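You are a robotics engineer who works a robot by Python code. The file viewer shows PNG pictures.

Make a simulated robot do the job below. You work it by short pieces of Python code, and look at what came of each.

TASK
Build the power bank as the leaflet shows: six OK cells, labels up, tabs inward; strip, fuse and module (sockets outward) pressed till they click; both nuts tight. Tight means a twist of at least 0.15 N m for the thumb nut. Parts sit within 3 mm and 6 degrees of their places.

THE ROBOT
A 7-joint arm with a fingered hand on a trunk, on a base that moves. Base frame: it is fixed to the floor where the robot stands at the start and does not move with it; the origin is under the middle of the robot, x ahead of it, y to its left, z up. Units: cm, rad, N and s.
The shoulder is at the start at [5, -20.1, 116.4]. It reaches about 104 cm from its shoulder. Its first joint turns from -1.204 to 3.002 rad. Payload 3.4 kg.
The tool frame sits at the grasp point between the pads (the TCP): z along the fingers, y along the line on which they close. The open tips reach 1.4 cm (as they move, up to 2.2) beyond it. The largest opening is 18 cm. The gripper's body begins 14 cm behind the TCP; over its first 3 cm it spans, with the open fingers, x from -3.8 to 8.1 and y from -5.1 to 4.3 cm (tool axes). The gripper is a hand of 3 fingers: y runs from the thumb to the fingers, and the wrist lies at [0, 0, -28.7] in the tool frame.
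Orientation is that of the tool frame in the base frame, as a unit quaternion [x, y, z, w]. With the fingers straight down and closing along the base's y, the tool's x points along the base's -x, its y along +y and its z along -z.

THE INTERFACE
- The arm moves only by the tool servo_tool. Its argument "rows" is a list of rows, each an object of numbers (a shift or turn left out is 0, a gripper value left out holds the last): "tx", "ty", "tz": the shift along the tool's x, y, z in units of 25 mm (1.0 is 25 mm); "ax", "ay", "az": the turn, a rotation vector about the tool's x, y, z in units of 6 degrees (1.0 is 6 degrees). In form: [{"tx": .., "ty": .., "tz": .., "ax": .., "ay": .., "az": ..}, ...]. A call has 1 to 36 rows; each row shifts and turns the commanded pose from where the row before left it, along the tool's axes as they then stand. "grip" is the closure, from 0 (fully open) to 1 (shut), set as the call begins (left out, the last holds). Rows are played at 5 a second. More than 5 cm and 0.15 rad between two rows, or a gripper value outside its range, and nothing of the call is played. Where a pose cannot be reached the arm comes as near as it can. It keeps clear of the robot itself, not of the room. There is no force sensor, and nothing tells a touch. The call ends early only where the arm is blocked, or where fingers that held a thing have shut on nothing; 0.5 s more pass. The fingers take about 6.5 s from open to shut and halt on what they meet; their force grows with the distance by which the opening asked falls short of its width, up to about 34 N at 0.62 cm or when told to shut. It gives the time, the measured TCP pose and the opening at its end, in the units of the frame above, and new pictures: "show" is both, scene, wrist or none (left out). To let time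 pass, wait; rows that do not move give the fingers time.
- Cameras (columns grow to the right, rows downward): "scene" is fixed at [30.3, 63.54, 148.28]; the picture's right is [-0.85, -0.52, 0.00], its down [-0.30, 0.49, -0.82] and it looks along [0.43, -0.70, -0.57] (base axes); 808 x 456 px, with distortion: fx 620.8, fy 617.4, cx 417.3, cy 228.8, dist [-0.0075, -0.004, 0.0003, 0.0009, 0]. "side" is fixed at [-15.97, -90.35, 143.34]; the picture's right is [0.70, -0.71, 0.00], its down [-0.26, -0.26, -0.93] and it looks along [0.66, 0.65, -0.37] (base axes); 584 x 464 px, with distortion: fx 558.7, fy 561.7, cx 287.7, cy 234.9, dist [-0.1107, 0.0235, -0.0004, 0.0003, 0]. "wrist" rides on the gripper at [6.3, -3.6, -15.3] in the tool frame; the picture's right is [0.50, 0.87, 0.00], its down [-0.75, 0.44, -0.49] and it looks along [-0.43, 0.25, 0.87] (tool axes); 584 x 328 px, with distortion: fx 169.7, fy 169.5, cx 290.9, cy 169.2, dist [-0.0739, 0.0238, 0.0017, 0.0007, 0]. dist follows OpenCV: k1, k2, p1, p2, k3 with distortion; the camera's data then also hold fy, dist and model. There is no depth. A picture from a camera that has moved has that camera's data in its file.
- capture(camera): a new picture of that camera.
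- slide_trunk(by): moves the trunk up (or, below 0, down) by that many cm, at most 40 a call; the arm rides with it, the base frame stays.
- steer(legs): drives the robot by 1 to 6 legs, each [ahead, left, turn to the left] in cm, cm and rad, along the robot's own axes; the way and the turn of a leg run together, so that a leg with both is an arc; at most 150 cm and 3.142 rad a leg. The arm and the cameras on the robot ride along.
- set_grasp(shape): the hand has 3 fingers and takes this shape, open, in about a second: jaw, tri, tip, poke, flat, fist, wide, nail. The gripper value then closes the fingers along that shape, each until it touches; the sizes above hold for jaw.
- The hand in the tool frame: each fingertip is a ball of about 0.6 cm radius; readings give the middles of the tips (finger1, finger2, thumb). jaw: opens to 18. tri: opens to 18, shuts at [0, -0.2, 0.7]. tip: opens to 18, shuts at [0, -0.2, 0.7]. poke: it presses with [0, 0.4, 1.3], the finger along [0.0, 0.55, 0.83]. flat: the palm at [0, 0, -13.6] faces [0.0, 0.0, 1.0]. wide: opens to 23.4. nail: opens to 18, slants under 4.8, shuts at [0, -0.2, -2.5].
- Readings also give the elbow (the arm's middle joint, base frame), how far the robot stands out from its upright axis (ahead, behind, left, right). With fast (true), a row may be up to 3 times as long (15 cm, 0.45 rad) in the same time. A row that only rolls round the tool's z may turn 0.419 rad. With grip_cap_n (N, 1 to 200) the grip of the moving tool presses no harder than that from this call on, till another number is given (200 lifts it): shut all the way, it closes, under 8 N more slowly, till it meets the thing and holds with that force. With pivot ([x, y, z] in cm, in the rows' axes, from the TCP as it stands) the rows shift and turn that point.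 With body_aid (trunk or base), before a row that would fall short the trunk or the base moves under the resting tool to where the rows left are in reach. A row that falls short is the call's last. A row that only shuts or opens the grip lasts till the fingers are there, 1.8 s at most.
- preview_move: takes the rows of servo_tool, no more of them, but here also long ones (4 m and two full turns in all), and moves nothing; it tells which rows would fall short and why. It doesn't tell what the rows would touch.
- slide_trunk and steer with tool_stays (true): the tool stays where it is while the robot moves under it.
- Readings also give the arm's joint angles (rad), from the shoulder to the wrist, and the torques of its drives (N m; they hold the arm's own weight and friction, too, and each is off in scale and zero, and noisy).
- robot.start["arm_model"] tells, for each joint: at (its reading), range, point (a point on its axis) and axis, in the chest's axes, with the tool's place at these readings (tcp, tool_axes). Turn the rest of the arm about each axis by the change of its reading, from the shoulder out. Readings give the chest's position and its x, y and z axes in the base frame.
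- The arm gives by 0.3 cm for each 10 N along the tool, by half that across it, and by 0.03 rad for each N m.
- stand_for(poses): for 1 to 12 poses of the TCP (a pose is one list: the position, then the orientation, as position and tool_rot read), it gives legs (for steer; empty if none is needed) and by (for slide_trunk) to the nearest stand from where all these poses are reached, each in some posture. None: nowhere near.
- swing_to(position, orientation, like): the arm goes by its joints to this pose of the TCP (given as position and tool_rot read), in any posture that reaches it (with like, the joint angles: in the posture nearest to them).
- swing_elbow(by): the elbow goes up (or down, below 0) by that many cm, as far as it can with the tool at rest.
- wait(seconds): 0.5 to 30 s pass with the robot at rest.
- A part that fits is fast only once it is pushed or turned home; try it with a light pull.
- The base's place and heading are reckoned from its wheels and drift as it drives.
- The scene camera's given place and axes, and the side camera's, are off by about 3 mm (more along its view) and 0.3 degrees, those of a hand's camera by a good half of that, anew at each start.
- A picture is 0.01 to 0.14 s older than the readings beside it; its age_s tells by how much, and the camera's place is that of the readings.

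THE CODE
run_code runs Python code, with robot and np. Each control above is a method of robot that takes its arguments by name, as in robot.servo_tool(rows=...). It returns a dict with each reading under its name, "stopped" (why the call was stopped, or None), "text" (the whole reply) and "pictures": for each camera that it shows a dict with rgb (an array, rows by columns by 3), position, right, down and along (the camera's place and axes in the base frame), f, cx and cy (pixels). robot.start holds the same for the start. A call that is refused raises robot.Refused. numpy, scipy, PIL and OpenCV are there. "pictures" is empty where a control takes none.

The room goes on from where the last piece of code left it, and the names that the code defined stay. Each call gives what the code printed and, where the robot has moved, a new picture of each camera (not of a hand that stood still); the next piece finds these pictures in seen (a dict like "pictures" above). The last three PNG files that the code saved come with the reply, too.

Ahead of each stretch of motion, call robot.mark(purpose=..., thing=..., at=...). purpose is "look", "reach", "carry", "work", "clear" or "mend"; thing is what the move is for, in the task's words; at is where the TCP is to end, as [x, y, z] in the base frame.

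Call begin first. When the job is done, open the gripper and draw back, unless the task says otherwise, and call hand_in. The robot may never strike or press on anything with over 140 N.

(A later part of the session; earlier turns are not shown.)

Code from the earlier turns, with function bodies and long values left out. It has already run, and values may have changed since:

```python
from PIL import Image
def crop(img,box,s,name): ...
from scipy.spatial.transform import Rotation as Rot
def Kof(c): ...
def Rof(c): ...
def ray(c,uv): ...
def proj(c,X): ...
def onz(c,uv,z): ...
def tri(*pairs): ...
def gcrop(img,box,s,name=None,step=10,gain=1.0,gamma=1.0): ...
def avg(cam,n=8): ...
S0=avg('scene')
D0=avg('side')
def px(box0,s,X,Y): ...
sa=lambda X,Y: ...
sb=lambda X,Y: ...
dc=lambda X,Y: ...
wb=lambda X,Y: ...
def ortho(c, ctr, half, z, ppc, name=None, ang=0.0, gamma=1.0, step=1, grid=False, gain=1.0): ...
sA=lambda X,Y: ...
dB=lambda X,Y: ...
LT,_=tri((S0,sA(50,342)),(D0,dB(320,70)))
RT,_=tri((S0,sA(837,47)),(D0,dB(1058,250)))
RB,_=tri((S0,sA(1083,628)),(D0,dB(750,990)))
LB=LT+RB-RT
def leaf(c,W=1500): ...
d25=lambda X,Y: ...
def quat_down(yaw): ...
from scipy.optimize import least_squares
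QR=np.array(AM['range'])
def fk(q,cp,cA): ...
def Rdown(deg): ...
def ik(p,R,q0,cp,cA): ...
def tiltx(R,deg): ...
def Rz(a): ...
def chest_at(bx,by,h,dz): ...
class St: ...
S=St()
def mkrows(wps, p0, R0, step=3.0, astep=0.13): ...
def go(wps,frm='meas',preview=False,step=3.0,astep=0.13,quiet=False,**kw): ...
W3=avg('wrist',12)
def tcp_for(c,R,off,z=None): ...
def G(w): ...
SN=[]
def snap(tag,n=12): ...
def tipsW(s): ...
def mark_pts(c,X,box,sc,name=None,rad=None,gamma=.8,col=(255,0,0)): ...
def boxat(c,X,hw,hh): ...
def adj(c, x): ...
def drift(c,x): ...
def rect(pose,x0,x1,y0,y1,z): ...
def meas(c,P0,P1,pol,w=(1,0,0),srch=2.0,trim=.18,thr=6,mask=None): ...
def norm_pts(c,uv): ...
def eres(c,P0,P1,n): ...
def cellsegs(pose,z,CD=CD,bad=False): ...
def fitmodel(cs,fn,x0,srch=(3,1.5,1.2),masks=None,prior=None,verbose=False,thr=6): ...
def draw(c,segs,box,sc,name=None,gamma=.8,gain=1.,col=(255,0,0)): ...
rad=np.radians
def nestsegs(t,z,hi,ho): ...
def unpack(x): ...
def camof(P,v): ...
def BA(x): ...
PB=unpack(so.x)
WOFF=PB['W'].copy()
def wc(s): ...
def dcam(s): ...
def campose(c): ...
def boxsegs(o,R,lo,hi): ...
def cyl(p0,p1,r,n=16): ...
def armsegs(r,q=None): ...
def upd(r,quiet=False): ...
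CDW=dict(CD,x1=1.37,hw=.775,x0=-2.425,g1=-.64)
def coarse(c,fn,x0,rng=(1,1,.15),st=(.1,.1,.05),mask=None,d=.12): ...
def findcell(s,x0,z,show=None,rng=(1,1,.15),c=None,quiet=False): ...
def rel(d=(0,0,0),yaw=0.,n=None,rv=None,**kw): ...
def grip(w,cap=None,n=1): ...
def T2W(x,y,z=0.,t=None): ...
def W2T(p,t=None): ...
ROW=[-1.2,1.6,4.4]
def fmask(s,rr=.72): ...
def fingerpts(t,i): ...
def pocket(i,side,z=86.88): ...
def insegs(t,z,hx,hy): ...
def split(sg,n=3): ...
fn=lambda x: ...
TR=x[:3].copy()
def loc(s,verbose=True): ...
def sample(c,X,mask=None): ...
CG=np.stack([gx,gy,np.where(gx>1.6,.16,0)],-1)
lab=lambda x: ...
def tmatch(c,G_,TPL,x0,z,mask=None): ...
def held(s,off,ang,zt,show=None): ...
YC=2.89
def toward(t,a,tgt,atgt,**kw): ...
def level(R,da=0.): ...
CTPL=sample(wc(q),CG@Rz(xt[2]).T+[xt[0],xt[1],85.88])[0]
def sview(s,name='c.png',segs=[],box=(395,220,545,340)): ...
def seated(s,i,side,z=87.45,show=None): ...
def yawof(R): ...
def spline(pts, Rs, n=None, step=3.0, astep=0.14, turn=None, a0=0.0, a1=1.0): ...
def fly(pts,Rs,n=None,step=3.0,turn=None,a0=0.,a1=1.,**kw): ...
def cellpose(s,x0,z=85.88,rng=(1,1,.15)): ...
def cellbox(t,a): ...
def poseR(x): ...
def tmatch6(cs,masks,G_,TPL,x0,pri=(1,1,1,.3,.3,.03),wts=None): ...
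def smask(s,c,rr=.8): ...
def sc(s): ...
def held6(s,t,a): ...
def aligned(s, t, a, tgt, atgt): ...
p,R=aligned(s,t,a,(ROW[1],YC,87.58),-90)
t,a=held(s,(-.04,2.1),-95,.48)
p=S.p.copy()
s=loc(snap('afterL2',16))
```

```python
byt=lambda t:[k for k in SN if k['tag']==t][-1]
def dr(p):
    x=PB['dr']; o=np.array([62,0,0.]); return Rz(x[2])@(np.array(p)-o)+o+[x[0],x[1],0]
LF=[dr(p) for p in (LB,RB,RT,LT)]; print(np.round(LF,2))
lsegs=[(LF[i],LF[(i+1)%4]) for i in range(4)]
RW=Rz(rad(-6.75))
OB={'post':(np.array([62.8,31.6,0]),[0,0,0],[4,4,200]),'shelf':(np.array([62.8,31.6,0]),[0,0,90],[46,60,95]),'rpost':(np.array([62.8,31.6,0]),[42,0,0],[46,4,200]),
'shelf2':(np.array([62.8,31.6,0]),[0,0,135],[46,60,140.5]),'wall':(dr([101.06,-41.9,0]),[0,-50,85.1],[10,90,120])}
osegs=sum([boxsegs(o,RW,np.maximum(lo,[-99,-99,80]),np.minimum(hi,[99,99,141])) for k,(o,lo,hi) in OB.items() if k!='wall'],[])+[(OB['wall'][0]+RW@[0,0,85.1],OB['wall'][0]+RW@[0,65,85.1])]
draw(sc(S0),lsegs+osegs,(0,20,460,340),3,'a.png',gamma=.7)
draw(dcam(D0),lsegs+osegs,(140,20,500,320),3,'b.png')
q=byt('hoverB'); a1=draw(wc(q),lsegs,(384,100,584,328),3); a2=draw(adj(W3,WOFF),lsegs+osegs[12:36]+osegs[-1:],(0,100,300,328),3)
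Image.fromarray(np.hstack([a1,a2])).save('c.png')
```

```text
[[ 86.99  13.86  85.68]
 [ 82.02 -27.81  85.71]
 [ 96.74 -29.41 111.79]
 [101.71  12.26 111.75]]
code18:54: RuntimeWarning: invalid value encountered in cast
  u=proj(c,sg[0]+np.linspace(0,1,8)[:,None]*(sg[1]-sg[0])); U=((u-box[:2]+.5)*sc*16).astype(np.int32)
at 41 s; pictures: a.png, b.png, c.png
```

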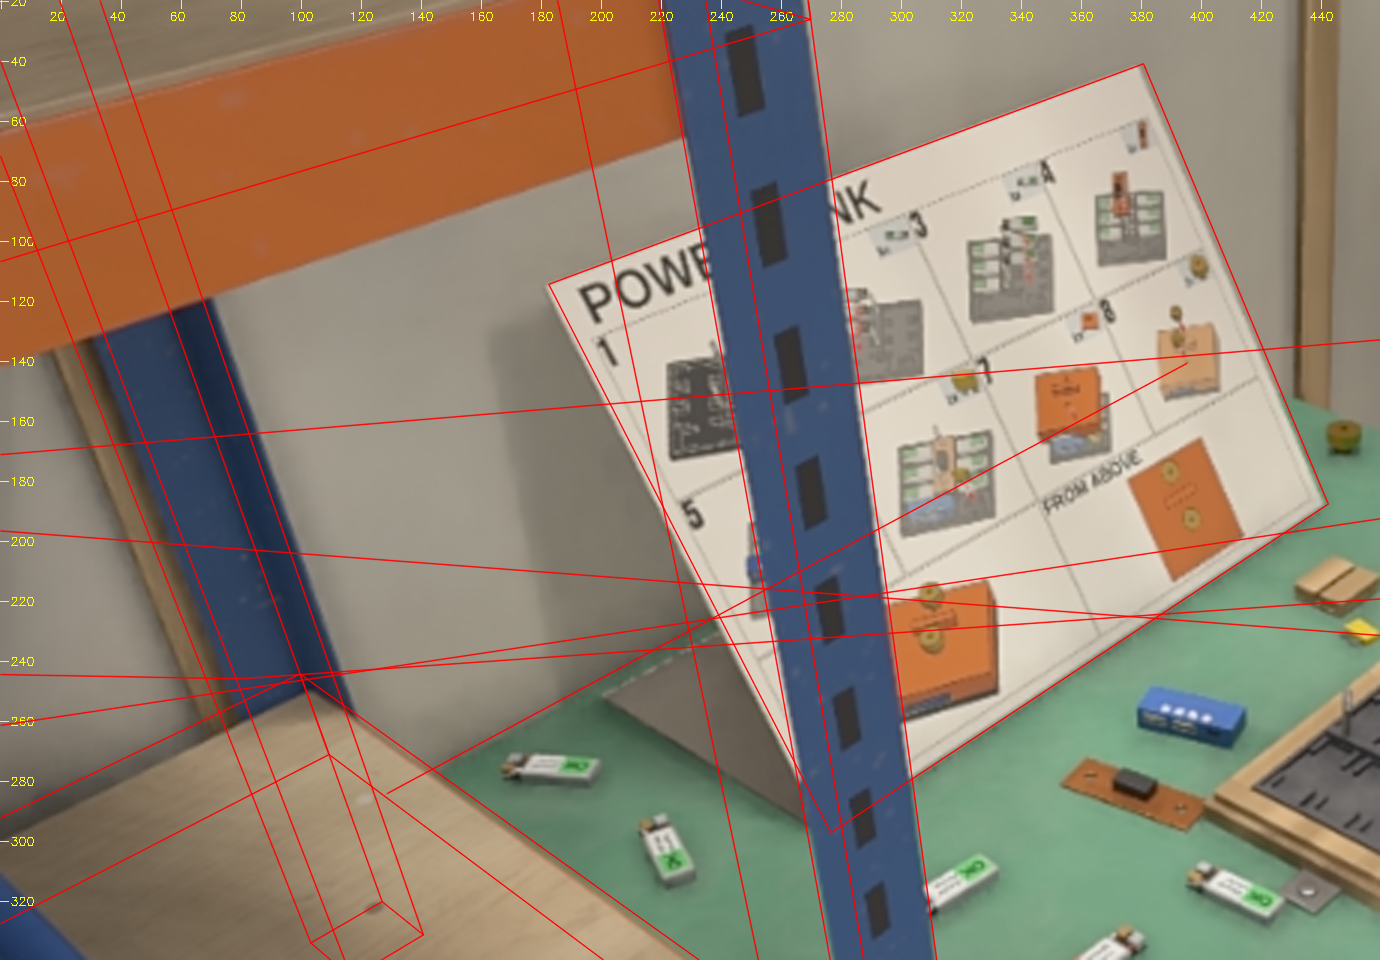

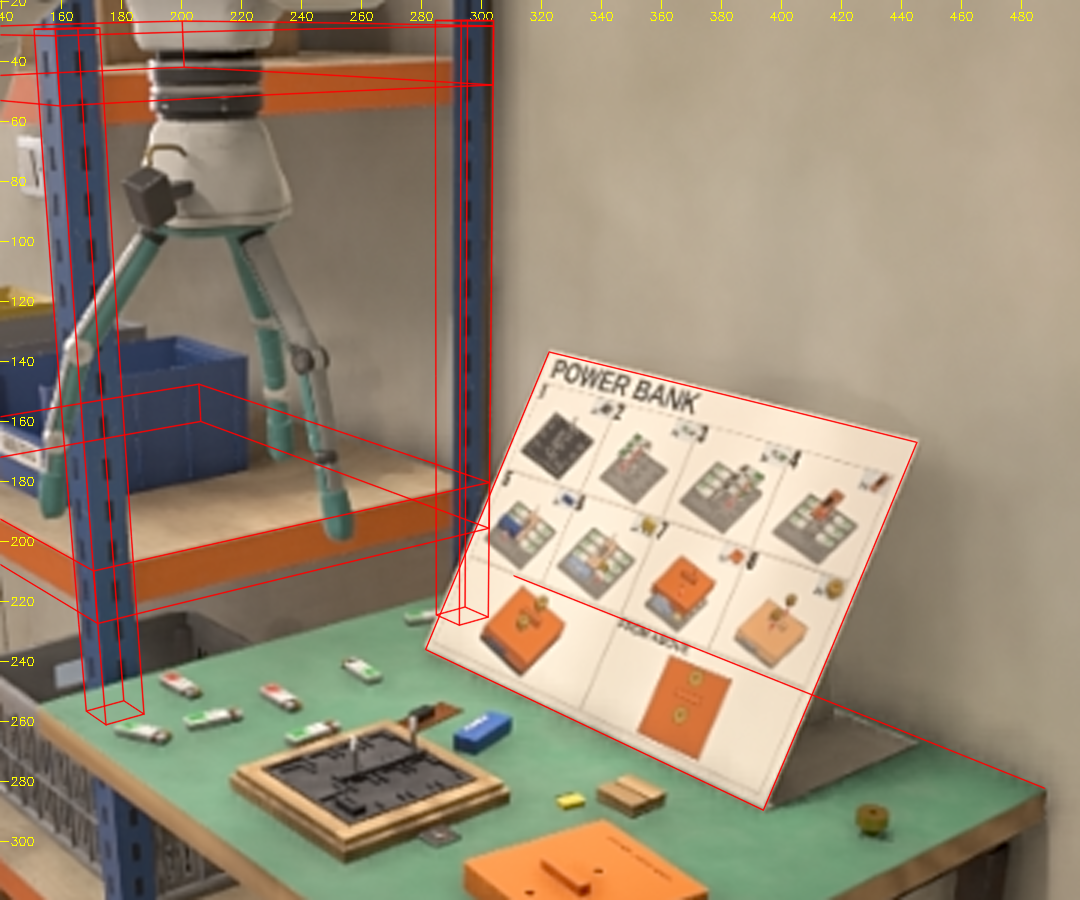

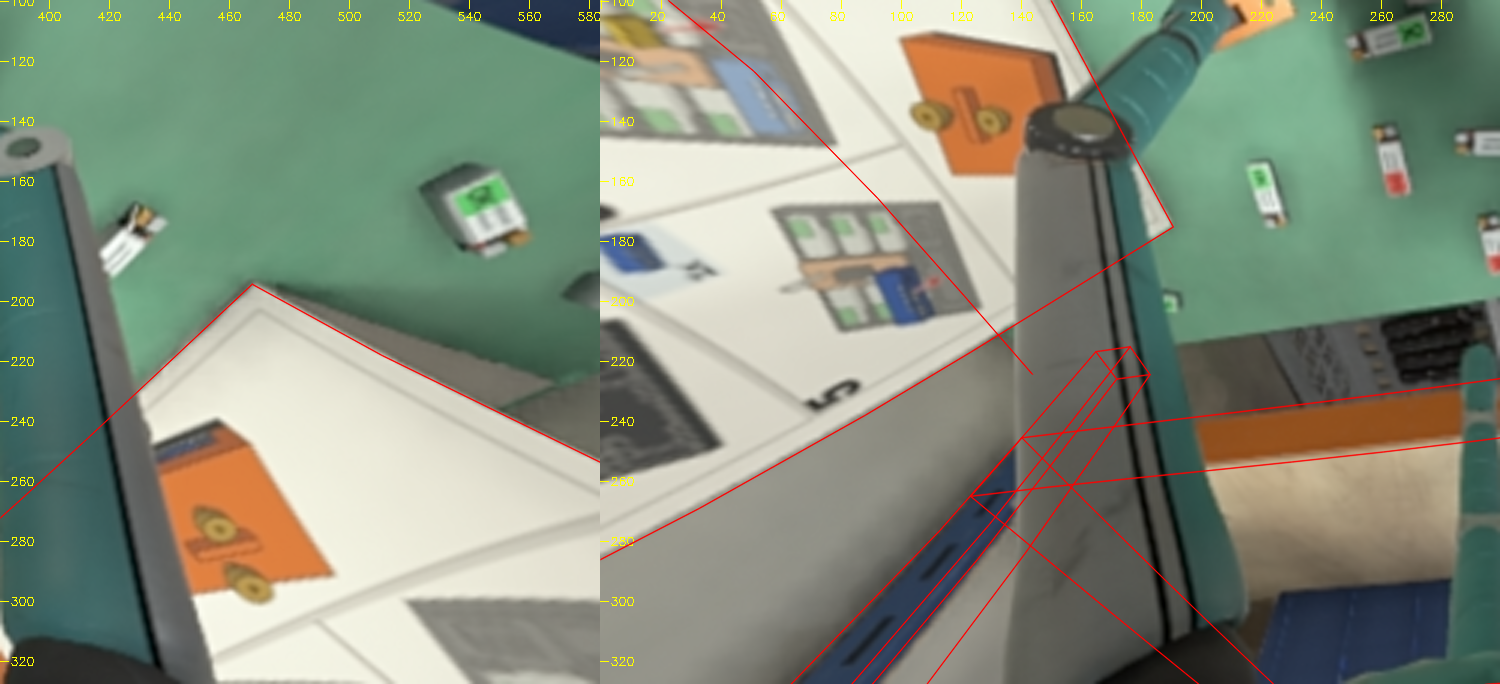

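```python
OB['shelf2']=(np.array([62.8,31.6,0]),[0,0,133],[46,60,137.5]); OB['wall']=(OB['wall'][0],[0,-50,0],[10,120,220])
def tips_at(w): r=w/2+.62; return np.array([[.866*r,.5*r,.7],[-.866*r,.5*r,.7],[0,-r,.7]])
def spheres(q,w,r=None):
    r=S.r if r is None else r
    p,R,pts,axs=fk(q,r['chest position'],r['chest axes']); off=np.array([.4,-.25,-.35]); p=p+off; pts=pts+off; L=[]
    for i,t in enumerate(tips_at(w)):
        for j,X in enumerate(fingerpts(t,i)): L.append(('f%d'%i,p+R@X,.7 if j<6 else .95))
    for a in np.arange(0,360,30):
        d=np.array([np.cos(rad(a)),np.sin(rad(a)),0]); rr=5.0 if a%120==30 else 4.5
        for z,k in ((-14.7,rr),(-17,rr-.6),(-20,3.3),(-23,3.1)): L.append(('hand',p+R@(d*(k-1)+[0,0,z]),1.))
    L.append(('cam',p+R@np.array([6.6,-3.8,-16.2]),1.9))
    w6=pts[5]; u=axs[4]; v=np.cross(axs[5],u)
    for k in np.linspace(-8.8,2.6,8):
        for a in np.arange(0,360,30): L.append(('wrist',w6+k*axs[5]+2.7*(np.cos(rad(a))*u+np.sin(rad(a))*v),1.))
    for k in np.linspace(3,26,12): L.append(('fore',w6-6.3*axs[5]-k*u,3.4 if k<19 else 4.5))
    L.append(('elbow',pts[3],8.))
    for k in np.linspace(0,1,8): L.append(('upper',pts[1]*k+pts[3]*(1-k),5.5))
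    return L
def clear(q,w,r=None,top=3):
    L=spheres(q,w,r); X=np.array([l[1] for l in L]); rr=np.array([l[2] for l in L]); nm=np.array([l[0] for l in L]); D={}
    for k,(o,lo,hi) in OB.items():
        Y=(X-o)@RW; D[k]=np.linalg.norm(Y-np.clip(Y,lo,hi),axis=1)-rr
    e1=LF[1]-LF[0]; e2=LF[3]-LF[0]; Y=X-LF[0]
    C=LF[0]+np.clip(Y@e1/(e1@e1),0,1)[:,None]*e1+np.clip(Y@e2/(e2@e2),0,1)[:,None]*e2; D['leaf']=np.linalg.norm(X-C,axis=1)-rr-.2
    D['bench']=np.where(np.isin(nm,['f0','f1','f2']),99,X[:,2]-rr-87.5)
    o=sorted((round(float(d[nm==n].min()),1),str(n),k) for k,d in D.items() for n in set(nm))
    return o[:top]
def ikz(p,R,ez,q0=None):
    r=S.r; q0=np.array(r['joint angles']) if q0 is None else q0; p=np.array(p)-[.4,-.25,-.35]
    def f(q):
        a,b,pts,_=fk(q,r['chest position'],r['chest axes'])
        return np.r_[3*(a-p),90*Rot.from_matrix(b@R.T).as_rotvec(),.1*(q-q0)[:6],.15*(pts[3][2]-ez)]
    lo=QR[:,0].copy(); hi=QR[:,1].copy(); lo[6]=-9; hi[6]=9
    so=least_squares(f,np.clip(q0,lo+1e-3,hi-1e-3),bounds=(lo,hi)); return so.x,np.linalg.norm(so.fun[:6])/3
def survey(p,R,w,ezs=(100,115,125,135)):
    for ez in ezs:
        q,e=ikz(p,R,ez); print('  ',q.round(2),round(e,2),fk(q,S.r['chest position'],S.r['chest axes'])[2][3].round(0),clear(q,w))
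cE=tmatch(sc(s),CG,CTPL,PB['cells']['E'],85.88)[0]; cF=tmatch(sc(s),CG,CTPL,PB['cells']['F'],85.88)[0]; print(cE,cF,np.degrees([cE[2],cF[2]]))
R=Rdown(np.degrees(cE[2])); p=tcp_for(cE,R,(0,-.46),86.42); print('E',p); survey(p,R,3.8); print('E hover'); survey(p+[0,0,1.6],R,3.8)
for nm,yaw,off in (('F side',0,(0,-.46)),('F side2',180,(0,-.46)),('F end',90,(0,1.4))):
    R=Rdown(np.degrees(cF[2])+yaw); p=tcp_for(cF,R,off,86.42); print(nm,p); survey(p,R,3.5,(110,135))
```

```text
[93.15296526 19.18509569 -0.48370647] [103.17559075  17.80673587   0.48074102] [-27.7143391   27.54443138]
E [92.939036   18.77786814 86.42      ]
   [-1.15  2.15  0.93  1.03 -1.23  1.36 -0.41] 0.02 [ 68.  -6. 122.] [(1.3, 'hand', 'leaf'), (1.3, 'wrist', 'leaf'), (1.4, 'f0', 'leaf')]
   [-1.15  2.15  0.93  1.03 -1.23  1.36 -0.41] 0.01 [ 68.  -6. 122.] [(1.3, 'hand', 'leaf'), (1.3, 'wrist', 'leaf'), (1.4, 'f0', 'leaf')]
   [-1.02  2.22  0.64  1.04 -1.04  1.26 -0.45] 0.0 [ 67.  -4. 125.] [(1.3, 'hand', 'leaf'), (1.4, 'f0', 'leaf'), (1.4, 'wrist', 'leaf')]
   [-0.82  2.57 -0.17  1.17 -0.24  0.96 -0.79] 0.01 [ 65.   4. 133.] [(1.3, 'hand', 'leaf'), (1.4, 'f0', 'leaf'), (2.8, 'f2', 'shelf')]
E hover
   [-1.15  2.14  0.99  1.03 -1.26  1.4  -0.41] 0.02 [ 67.  -6. 122.] [(1.1, 'f0', 'leaf'), (1.7, 'hand', 'leaf'), (2.3, 'wrist', 'leaf')]
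   [-1.15  2.15  0.99  1.03 -1.26  1.4  -0.41] 0.01 [ 67.  -6. 122.] [(1.1, 'f0', 'leaf'), (1.7, 'hand', 'leaf'), (2.3, 'wrist', 'leaf')]
   [-1.02  2.2   0.7   1.04 -1.08  1.3  -0.44] 0.0 [ 67.  -5. 125.] [(1.1, 'f0', 'leaf'), (1.7, 'hand', 'leaf'), (2.5, 'wrist', 'leaf')]
   [-0.79  2.57 -0.17  1.17 -0.26  0.99 -0.78] 0.0 [ 64.   4. 134.] [(1.1, 'f0', 'leaf'), (1.7, 'hand', 'leaf'), (2.8, 'f2', 'shelf')]
F side [103.38831146  17.39887573  86.42      ]
   [-1.15  2.57 -0.22  0.58  0.04  1.23 -1.95] 1.02 [ 68.   7. 124.] [(-0.5, 'f0', 'wall'), (-0.2, 'wrist', 'leaf'), (1.0, 'cam', 'rpost')]
   [-1.15  2.57 -0.22  0.58  0.04  1.23 -1.95] 1.02 [ 68.   7. 124.] [(-0.5, 'f0', 'wall'), (-0.2, 'wrist', 'leaf'), (1.0, 'cam', 'rpost')]
F side2 [102.96287004  18.21459602  86.42      ]
   [-1.15  2.57 -0.17  0.58 -0.    1.24  1.22] 0.91 [ 68.   7. 124.] [(-0.8, 'cam', 'leaf'), (-0.3, 'wrist', 'leaf'), (1.2, 'fore', 'leaf')]
   [-1.15  2.57 -0.17  0.58 -0.    1.24  1.22] 0.91 [ 68.   7. 124.] [(-0.8, 'cam', 'leaf'), (-0.3, 'wrist', 'leaf'), (1.2, 'fore', 'leaf')]
F end [101.93427726  17.15932501  86.42      ]
   [-1.15  2.54 -0.12  0.58 -0.06  1.26 -3.48] 0.06 [ 68.   6. 123.] [(-0.3, 'wrist', 'leaf'), (0.7, 'f1', 'wall'), (1.0, 'fore', 'leaf')]
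   [-1.14  2.57 -0.21  0.6   0.02  1.24 -3.51] 0.08 [ 68.   7. 124.] [(-0.3, 'wrist', 'leaf'), (0.7, 'f1', 'wall'), (1.1, 'fore', 'leaf')]
at 41 s; pictures: none, as the robot has not moved
```

```python
def checkpath(wps,w,ez=105,every=2):
    q=None; out=[]
    for i,wp in enumerate(wps):
        if i%every and i!=len(wps)-1: continue
        q,e=ikz(wp[0],wp[1],ez,q); out.append((i,round(e,1),clear(q,w,top=1)[0]))
    print(out); return min(o[2][0] for o in out)
R=Rdown(np.degrees(cE[2])); p=tcp_for(cE,R,(0.25,-.46),87.8)+[0,.5,0]
wps=spline([S.p+[2,7,2],[78,20,91],[87,22.5,88.5],p],R)
m=checkpath(wps,3.8); go(wps,preview=True,astep=.149)
if m>1.0:
    robot.mark(purpose='reach',thing='third OK cell',at=[float(p[0]),float(p[1]-.5),86.4])
    go(wps,astep=.149,grip=G(3.8))
    s=snap('hoverE'); cE=cellpose(s,cE); cF=cellpose(s,cF); print(clear(np.array(S.r['joint angles']),3.8))
    draw(wc(s),lsegs+cellsegs(cE,85.88,CDW)+cellsegs(cF,85.88,CDW),(100,0,500,250),3,'a.png')
    draw(sc(s),cellbox((ROW[0],YC,87.4),-90)+cellbox((ROW[1],YC,87.4),-90),(420,255,500,310),14,'c.png',gamma=.6)
```

```text
[(0, np.float64(0.0), (9.9, 'elbow', 'bench')), (2, np.float64(0.0), (10.5, 'elbow', 'bench')), (4, np.float64(0.0), (14.7, 'f0', 'leaf')), (6, np.float64(0.0), (10.5, 'f2', 'shelf')), (8, np.float64(0.0), (6.0, 'f2', 'shelf')), (10, np.float64(0.0), (2.4, 'f2', 'shelf')), (12, np.float64(0.0), (0.8, 'f2', 'shelf')), (14, np.float64(0.0), (1.2, 'f2', 'shelf')), (16, np.float64(0.0), (1.6, 'f0', 'leaf'))]
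17 every row is in reach
fingertips at the last pose, as now bent (base frame): [[93.4, 18.2, 87.2], [91.0, 19.5, 87.2], [93.3, 21.0, 87.1]]
at 41 s; pictures: scene, wrist, side
```

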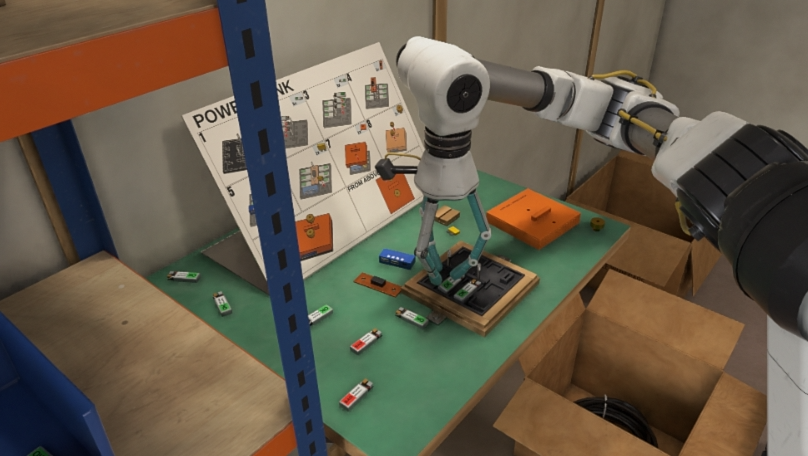

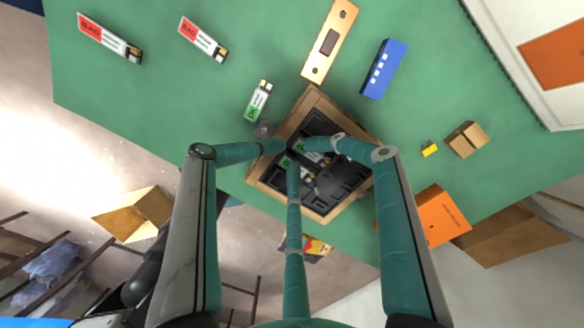

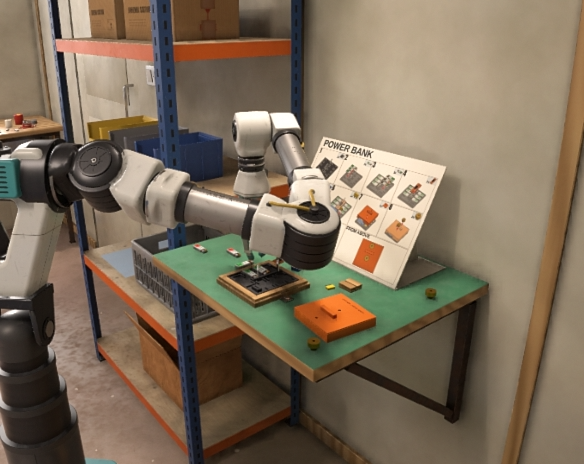

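```python
wps=spline([S.p+[2,7,2],[78,20,91],[87,20.6,88.3],p],R)
m=checkpath(wps,3.8)
if m>1.0:
    robot.mark(purpose='reach',thing='third OK cell',at=[float(p[0]),float(p[1]-.5),86.4])
    go(wps,astep=.149,grip=G(3.8))
    s=snap('hoverE'); cE=cellpose(s,cE); cF=cellpose(s,cF); print(clear(np.array(S.r['joint angles']),3.8))
    draw(wc(s),lsegs+cellsegs(cE,85.88,CDW)+cellsegs(cF,85.88,CDW),(100,0,500,250),3,'a.png')
    draw(sc(s),cellbox((ROW[0],YC,87.4),-90)+cellbox((ROW[1],YC,87.4),-90),(420,255,500,310),14,'c.png',gamma=.6)
```

```text
[(0, np.float64(0.0), (9.9, 'elbow', 'bench')), (2, np.float64(0.0), (10.6, 'elbow', 'bench')), (4, np.float64(0.0), (14.5, 'f0', 'leaf')), (6, np.float64(0.0), (9.7, 'f2', 'shelf')), (8, np.float64(0.0), (5.3, 'f2', 'shelf')), (10, np.float64(0.0), (2.6, 'f2', 'shelf')), (12, np.float64(0.0), (1.4, 'f0', 'leaf')), (14, np.float64(0.0), (1.3, 'f0', 'leaf')), (15, np.float64(0.0), (1.6, 'f0', 'leaf'))]
t 44.4 p [92.68 19.52 87.84] read-p [-0.12 -0.01 -0.1 ] fk-p [-0.52  0.16  0.13] yaw 332.8 z [-0.006 -0.007 -1.   ] w 3.88 stopped None
   tips [[2.16, 1.29, 0.68], [-2.31, 1.28, 0.71], [-0.04, -2.54, 0.7]] 
   q [-0.983, 2.227, 0.63, 1.063, -1.042, 1.279, -0.438] tau [21.91, 7.49, 8.13, -2.75, 0.63, -0.25, -0.01]
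    {"joints allow a turn about the tool's z of": [3.665, -2.618]}
   rows 16 err [-0.04  0.12  0.04] [-0.4   0.33  0.5 ]
cell [93.33 19.24] -27.5 in tool [ 0.71 -0.07  1.96] res 0.27
cell [103.45  17.86] 26.1 in tool [10.34 -3.47  1.91] res 0.32
[(1.7, 'f0', 'leaf'), (2.2, 'f2', 'shelf'), (2.4, 'hand', 'leaf')]
at 44 s; pictures: scene, wrist, side, a.png, c.png
```

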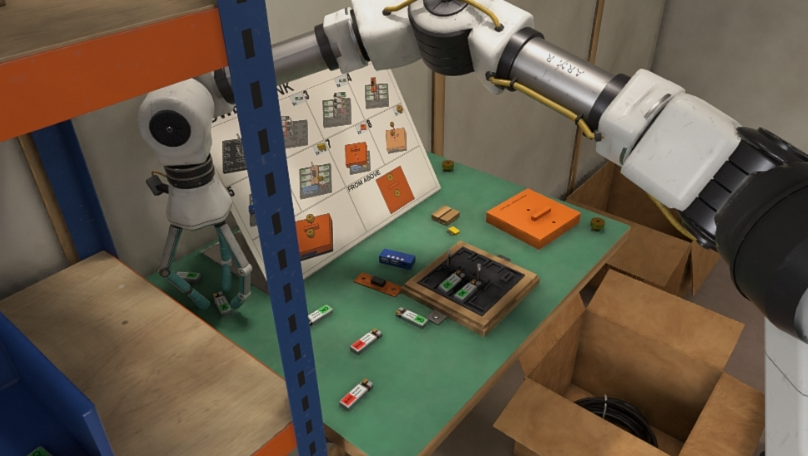

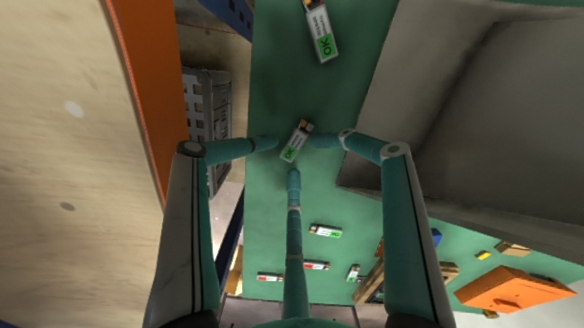

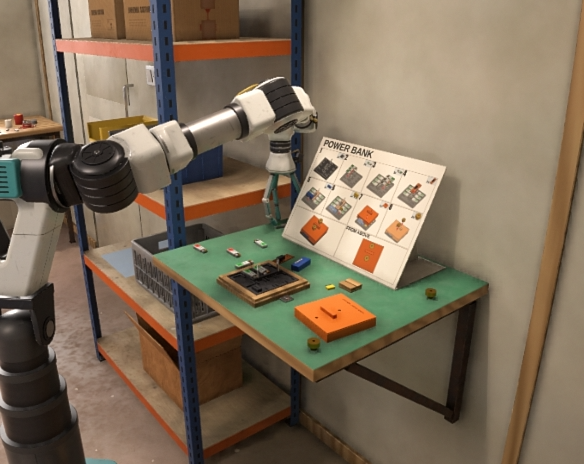

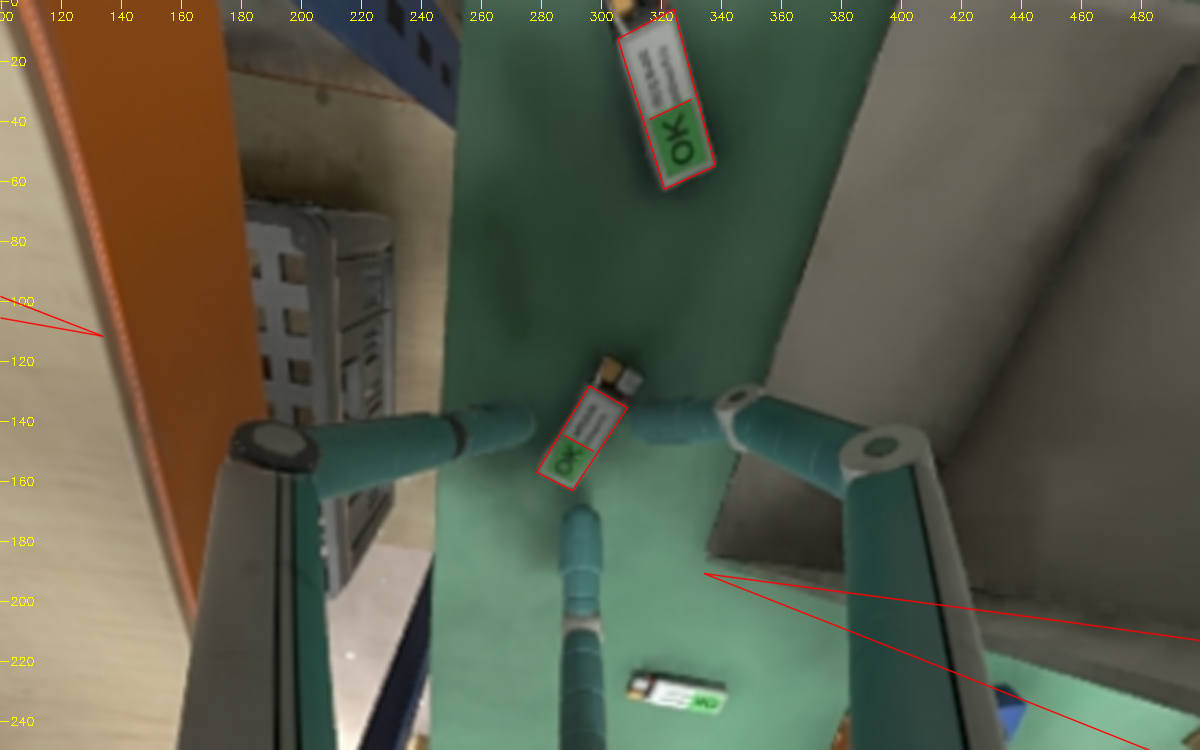

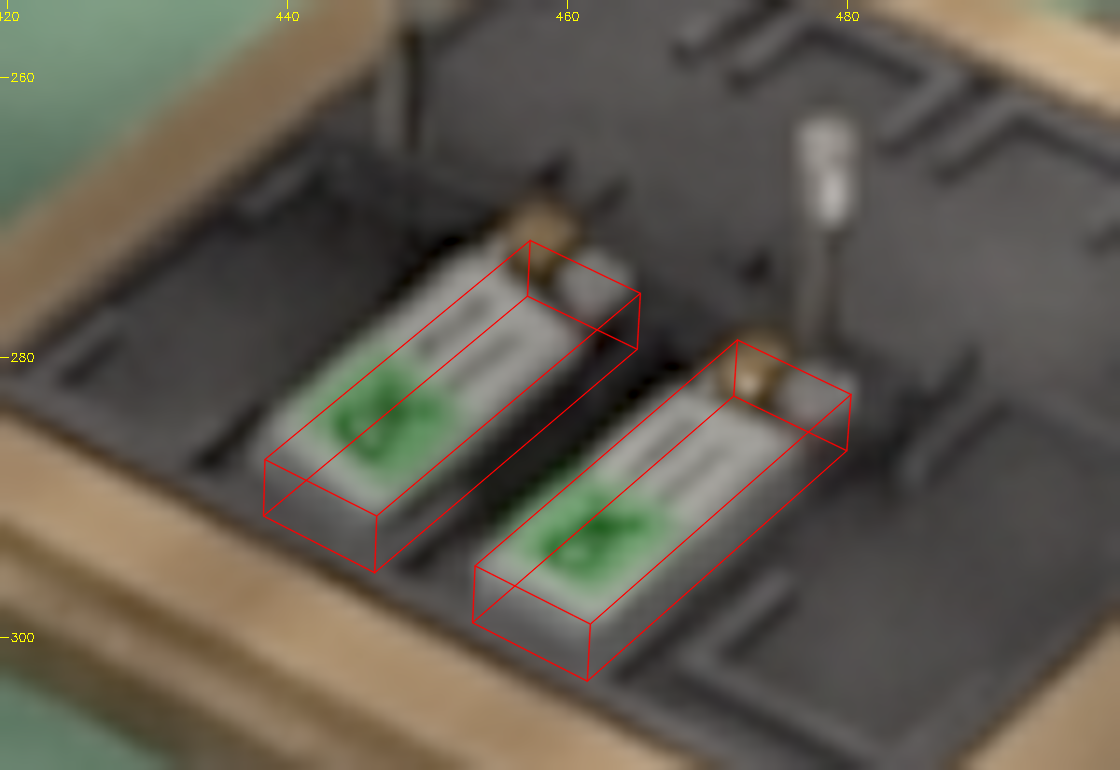

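```python
qa=byt('afterL2')
def seat6(i,side,views,masks):
    x,e=tmatch6(views,masks,CG,CTPL,[*T2W(ROW[i],side*YC,87.45),TR[2]-side*np.pi/2,0,0],pri=(1,1,1,.3,.3,.1)); print(i,side,W2T(x[:3]).round(2),np.degrees(x[3:]-[TR[2]-side*np.pi/2,0,0]).round(1),round(e,2))
for i in (0,1):
    seat6(i,1,[wc(qa),sc(s)],[fmask(qa),None])
    x,e=tmatch(sc(s),CG,CTPL,[*T2W(ROW[i],YC)[:2],TR[2]-np.pi/2],87.4); print(W2T([*x[:2],0]).round(2),np.degrees(x[2]-TR[2]))
a=ortho(sc(s),T2W(1.6,2.5),(4.5,4),87.4,80,ang=TR[2],gamma=.6,grid=True)
b=ortho(dcam(s),T2W(2.1,2.9),(4.5,4),87.4,80,ang=TR[2],gamma=.6,grid=True)
Image.fromarray(np.hstack([a,b])).save('a.png')
draw(dcam(s),[],(225,250,295,295),16,'b.png',gamma=.6)
```

```text
0 1 [-1.26  2.89 87.54] [-0.   2.1 -4.4] 0.36
[-1.17  2.74  0.  ] -90.6216110242485
1 1 [ 1.56  2.87 87.73] [ 0.7  2.5 17.9] 0.25
[1.75 2.6  0.  ] -90.93934768296342
at 44 s; pictures: a.png, b.png
```

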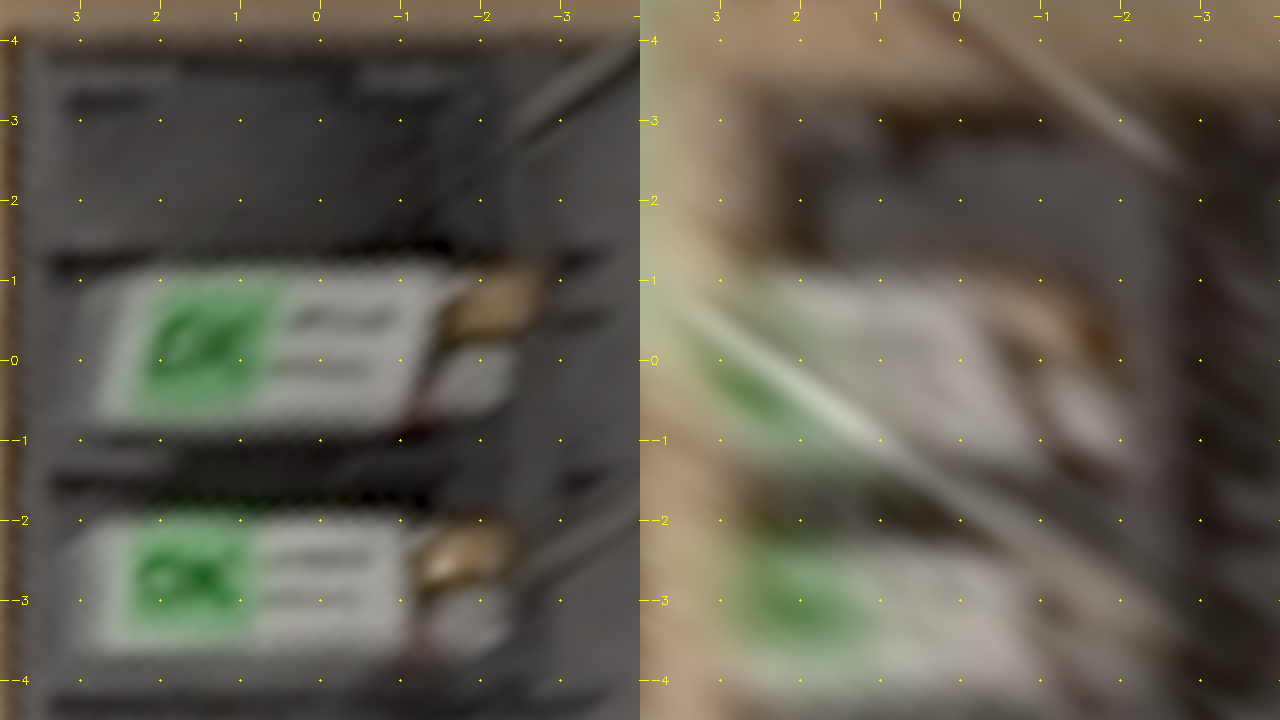

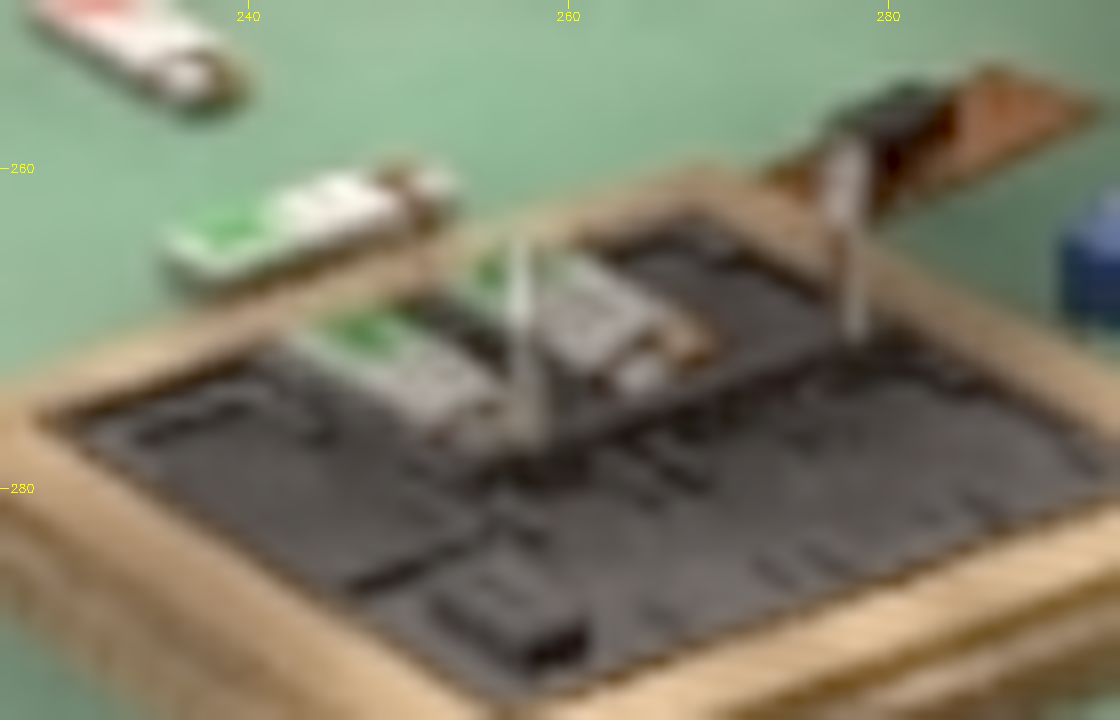

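```python
def zbest(): return .5*(S.p[2]+S.r['position'][2])
def pick_side(s,c,flip=0,offx=.25,z=86.54):
    R=Rdown(np.degrees(c[2])+flip); p=tcp_for(c,R,(offx*(-1 if flip else 1),-.46),S.p[2]-(zbest()-z))
    go([(p+[0,0,.7],R),(p,R,.4)])
    s=snap('at'); return s,cellpose(s,c)
s,cE=pick_side(s,cE)
grip(0,8)
s=snap('gripE'); cE=cellpose(s,cE)
draw(wc(s),cellsegs(cE,85.88,CDW),(250,110,340,190),8,'a.png',gamma=.6)
mark_pts(sc(s),tipsW(s),boxat(s['S'],s['p'],50,40),8,'b.png',.62,gamma=.55)
```

```text
t 45.4 p [92.74 18.96 86.66] read-p [ 0.16 -0.02 -0.16] fk-p [-0.37  0.26  0.17] yaw 332.1 z [ 0.002 -0.002 -1.   ] w 3.88 stopped None
   tips [[2.16, 1.29, 0.68], [-2.31, 1.28, 0.71], [-0.04, -2.54, 0.7]] 
   q [-0.995, 2.215, 0.625, 1.07, -1.045, 1.251, -0.436] tau [22.31, 7.35, 7.54, -2.55, 0.61, -0.2, 0.02]
    {"joints allow a turn about the tool's z of": [3.665, -2.443]}
   rows 3 err [-0.16  0.01  0.06] [-0.1  -0.11 -0.39]
cell [93.16 19.19] -28.0 in tool [ 0.27 -0.4   0.78] res 0.23
t 48.0 p [92.83 19.03 86.56] read-p [0.02 0.   0.05] fk-p [-0.42  0.15  0.18] yaw 332.1 z [ 0.001 -0.003 -1.   ] w 1.83 stopped None
   tips [[0.5, 0.39, 0.6], [-0.57, 0.48, 0.45], [-0.07, -1.91, 0.73]] 
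   q [-0.997, 2.215, 0.625, 1.068, -1.044, 1.25, -0.436] tau [23.12, 7.36, 7.36, -2.97, 0.52, -0.12, 0.02]
    {"joints allow a turn about the tool's z of": [3.665, -2.618]}
cell [93.25 19.59] -30.4 in tool [ 0.11 -0.69  0.68] res 0.25
at 48 s; pictures: scene, wrist, side, a.png, b.png
```

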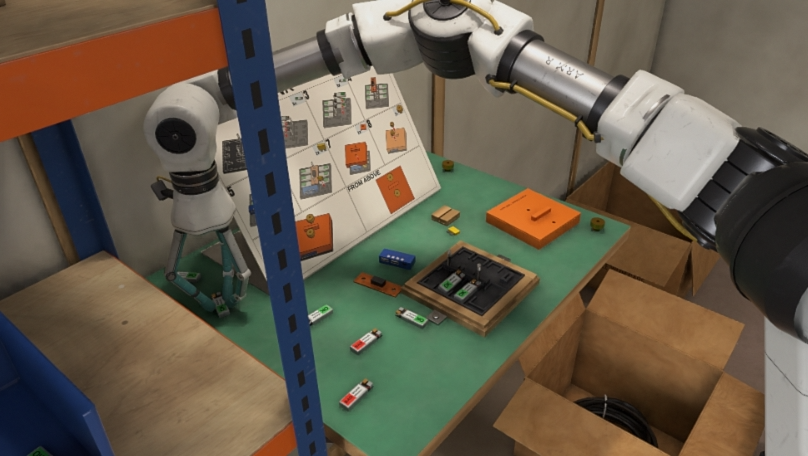

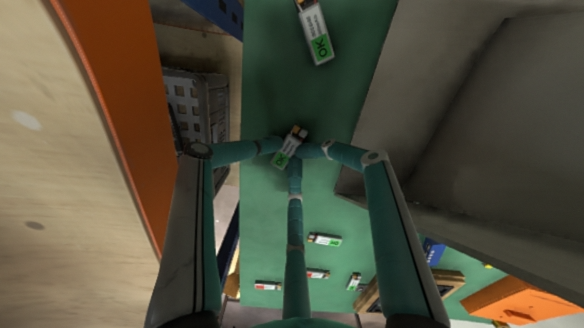

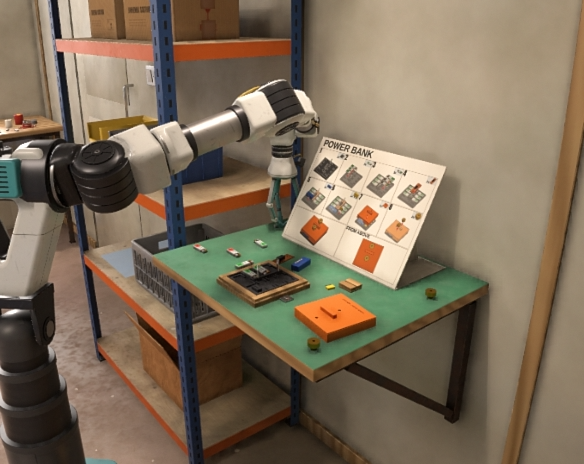

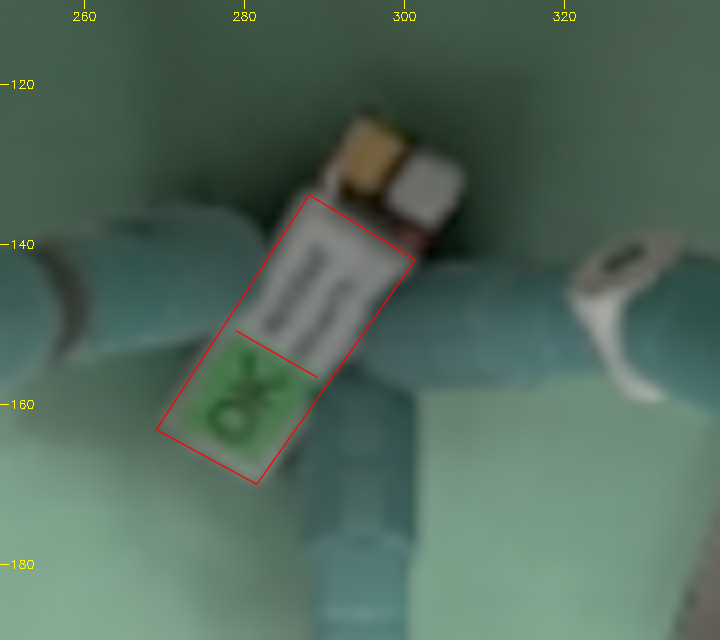

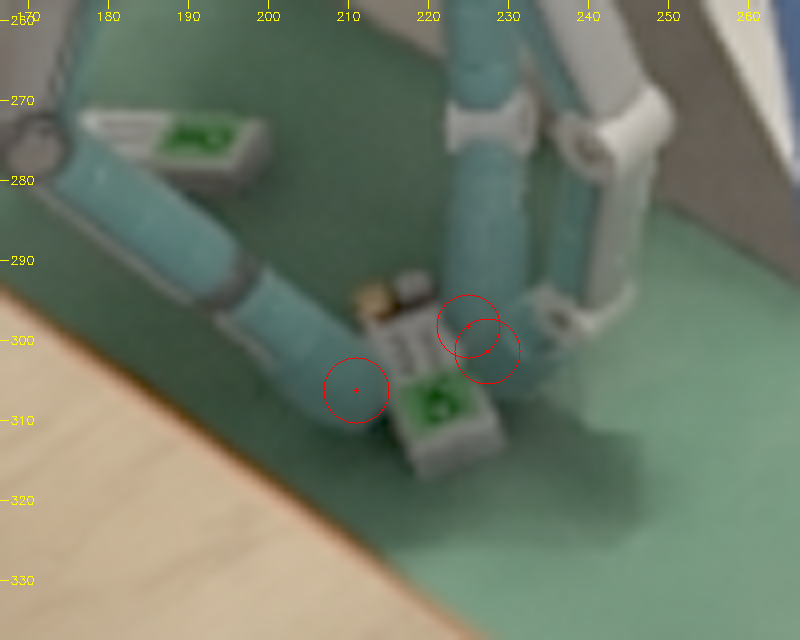

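```python
R=Rdown(np.degrees(TR[2])+270+2.5); p=tcp_for(T2W(ROW[2]+.15,YC+.5),R,(.11,-.69),89.3)
robot.mark(purpose='carry',thing='third OK cell',at=[float(v) for v in tcp_for(T2W(ROW[2],YC),R,(.11,-.69),88.3)])
wps=spline([S.p+[0,.5,2.2],[87,20.6,88.6],[78,19,90.5],p+[.3,2,1.8],p],R,a0=.3,a1=.97)
m=checkpath(wps,2.6); assert m>1
go(wps,astep=.149)
s=loc(snap('hoverL3',16)); t,a=held(s,(.11,-.69),-2,.68,'a.png'); held6(s,t,a)
for i in (0,1): seat6(i,1,[wc(s),wc(qa),sc(byt('hoverE'))],[fmask(s),fmask(qa),None]); seat6(i,1,[wc(s),wc(qa)],[fmask(s),fmask(qa)])
sview(s)
```

```text
[(0, np.float64(0.0), (1.5, 'f0', 'leaf')), (2, np.float64(0.0), (1.1, 'f0', 'leaf')), (4, np.float64(0.0), (2.8, 'f2', 'shelf')), (6, np.float64(0.0), (5.7, 'f2', 'shelf')), (8, np.float64(0.0), (9.7, 'f2', 'leaf')), (10, np.float64(0.0), (11.4, 'f2', 'leaf')), (12, np.float64(0.0), (9.5, 'elbow', 'bench')), (14, np.float64(0.0), (9.1, 'elbow', 'bench')), (16, np.float64(0.0), (9.1, 'elbow', 'bench'))]
t 51.9 p [67.49 -1.46 89.2 ] read-p [-0.03  0.04  0.14] fk-p [-0.52  0.03  0.4 ] yaw 265.6 z [ 0.004  0.002 -1.   ] w 1.83 stopped None
   tips [[0.42, 0.54, 0.61], [-0.7, 0.47, 0.59], [0.04, -2.03, 0.73]] 
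   q [-0.581, 1.157, 1.004, 2.094, -1.731, 1.96, 0.979] tau [4.42, 14.51, 8.92, 2.18, 0.69, -0.02, 0.06]
    {"joints allow a turn about the tool's z of": [1.92, -3.84]}
   rows 17 err [-0.01 -0.03 -0.1 ] [ 0.09 -0.23 -0.08]
nest off [-0.034  0.055  0.     0.017] tcp in tray [ 3.89  3.39 89.18]
  in tool [ 0.08 -0.78  0.68] in tray [ 4.68  3.34 88.5 ] -92.1 res 0.38
  two views: tray [ 4.71  3.29 88.65] yaw -91.6 pitch,roll [-2.8 -1.5] in tool [ 0.13 -0.81  0.53] 0.38
0 1 [-1.25  2.84 87.5 ] [-0.4  1.6 -1.8] 0.35
0 1 [-1.3   2.84 87.4 ] [-0.9  2.8  1.3] 0.24
1 1 [ 1.57  2.85 87.7 ] [ 0.4  1.7 19.4] 0.28
1 1 [ 1.52  2.84 87.6 ] [ 0.9  1.  20.3] 0.27
at 52 s; pictures: scene, wrist, side, a.png, c.png
```

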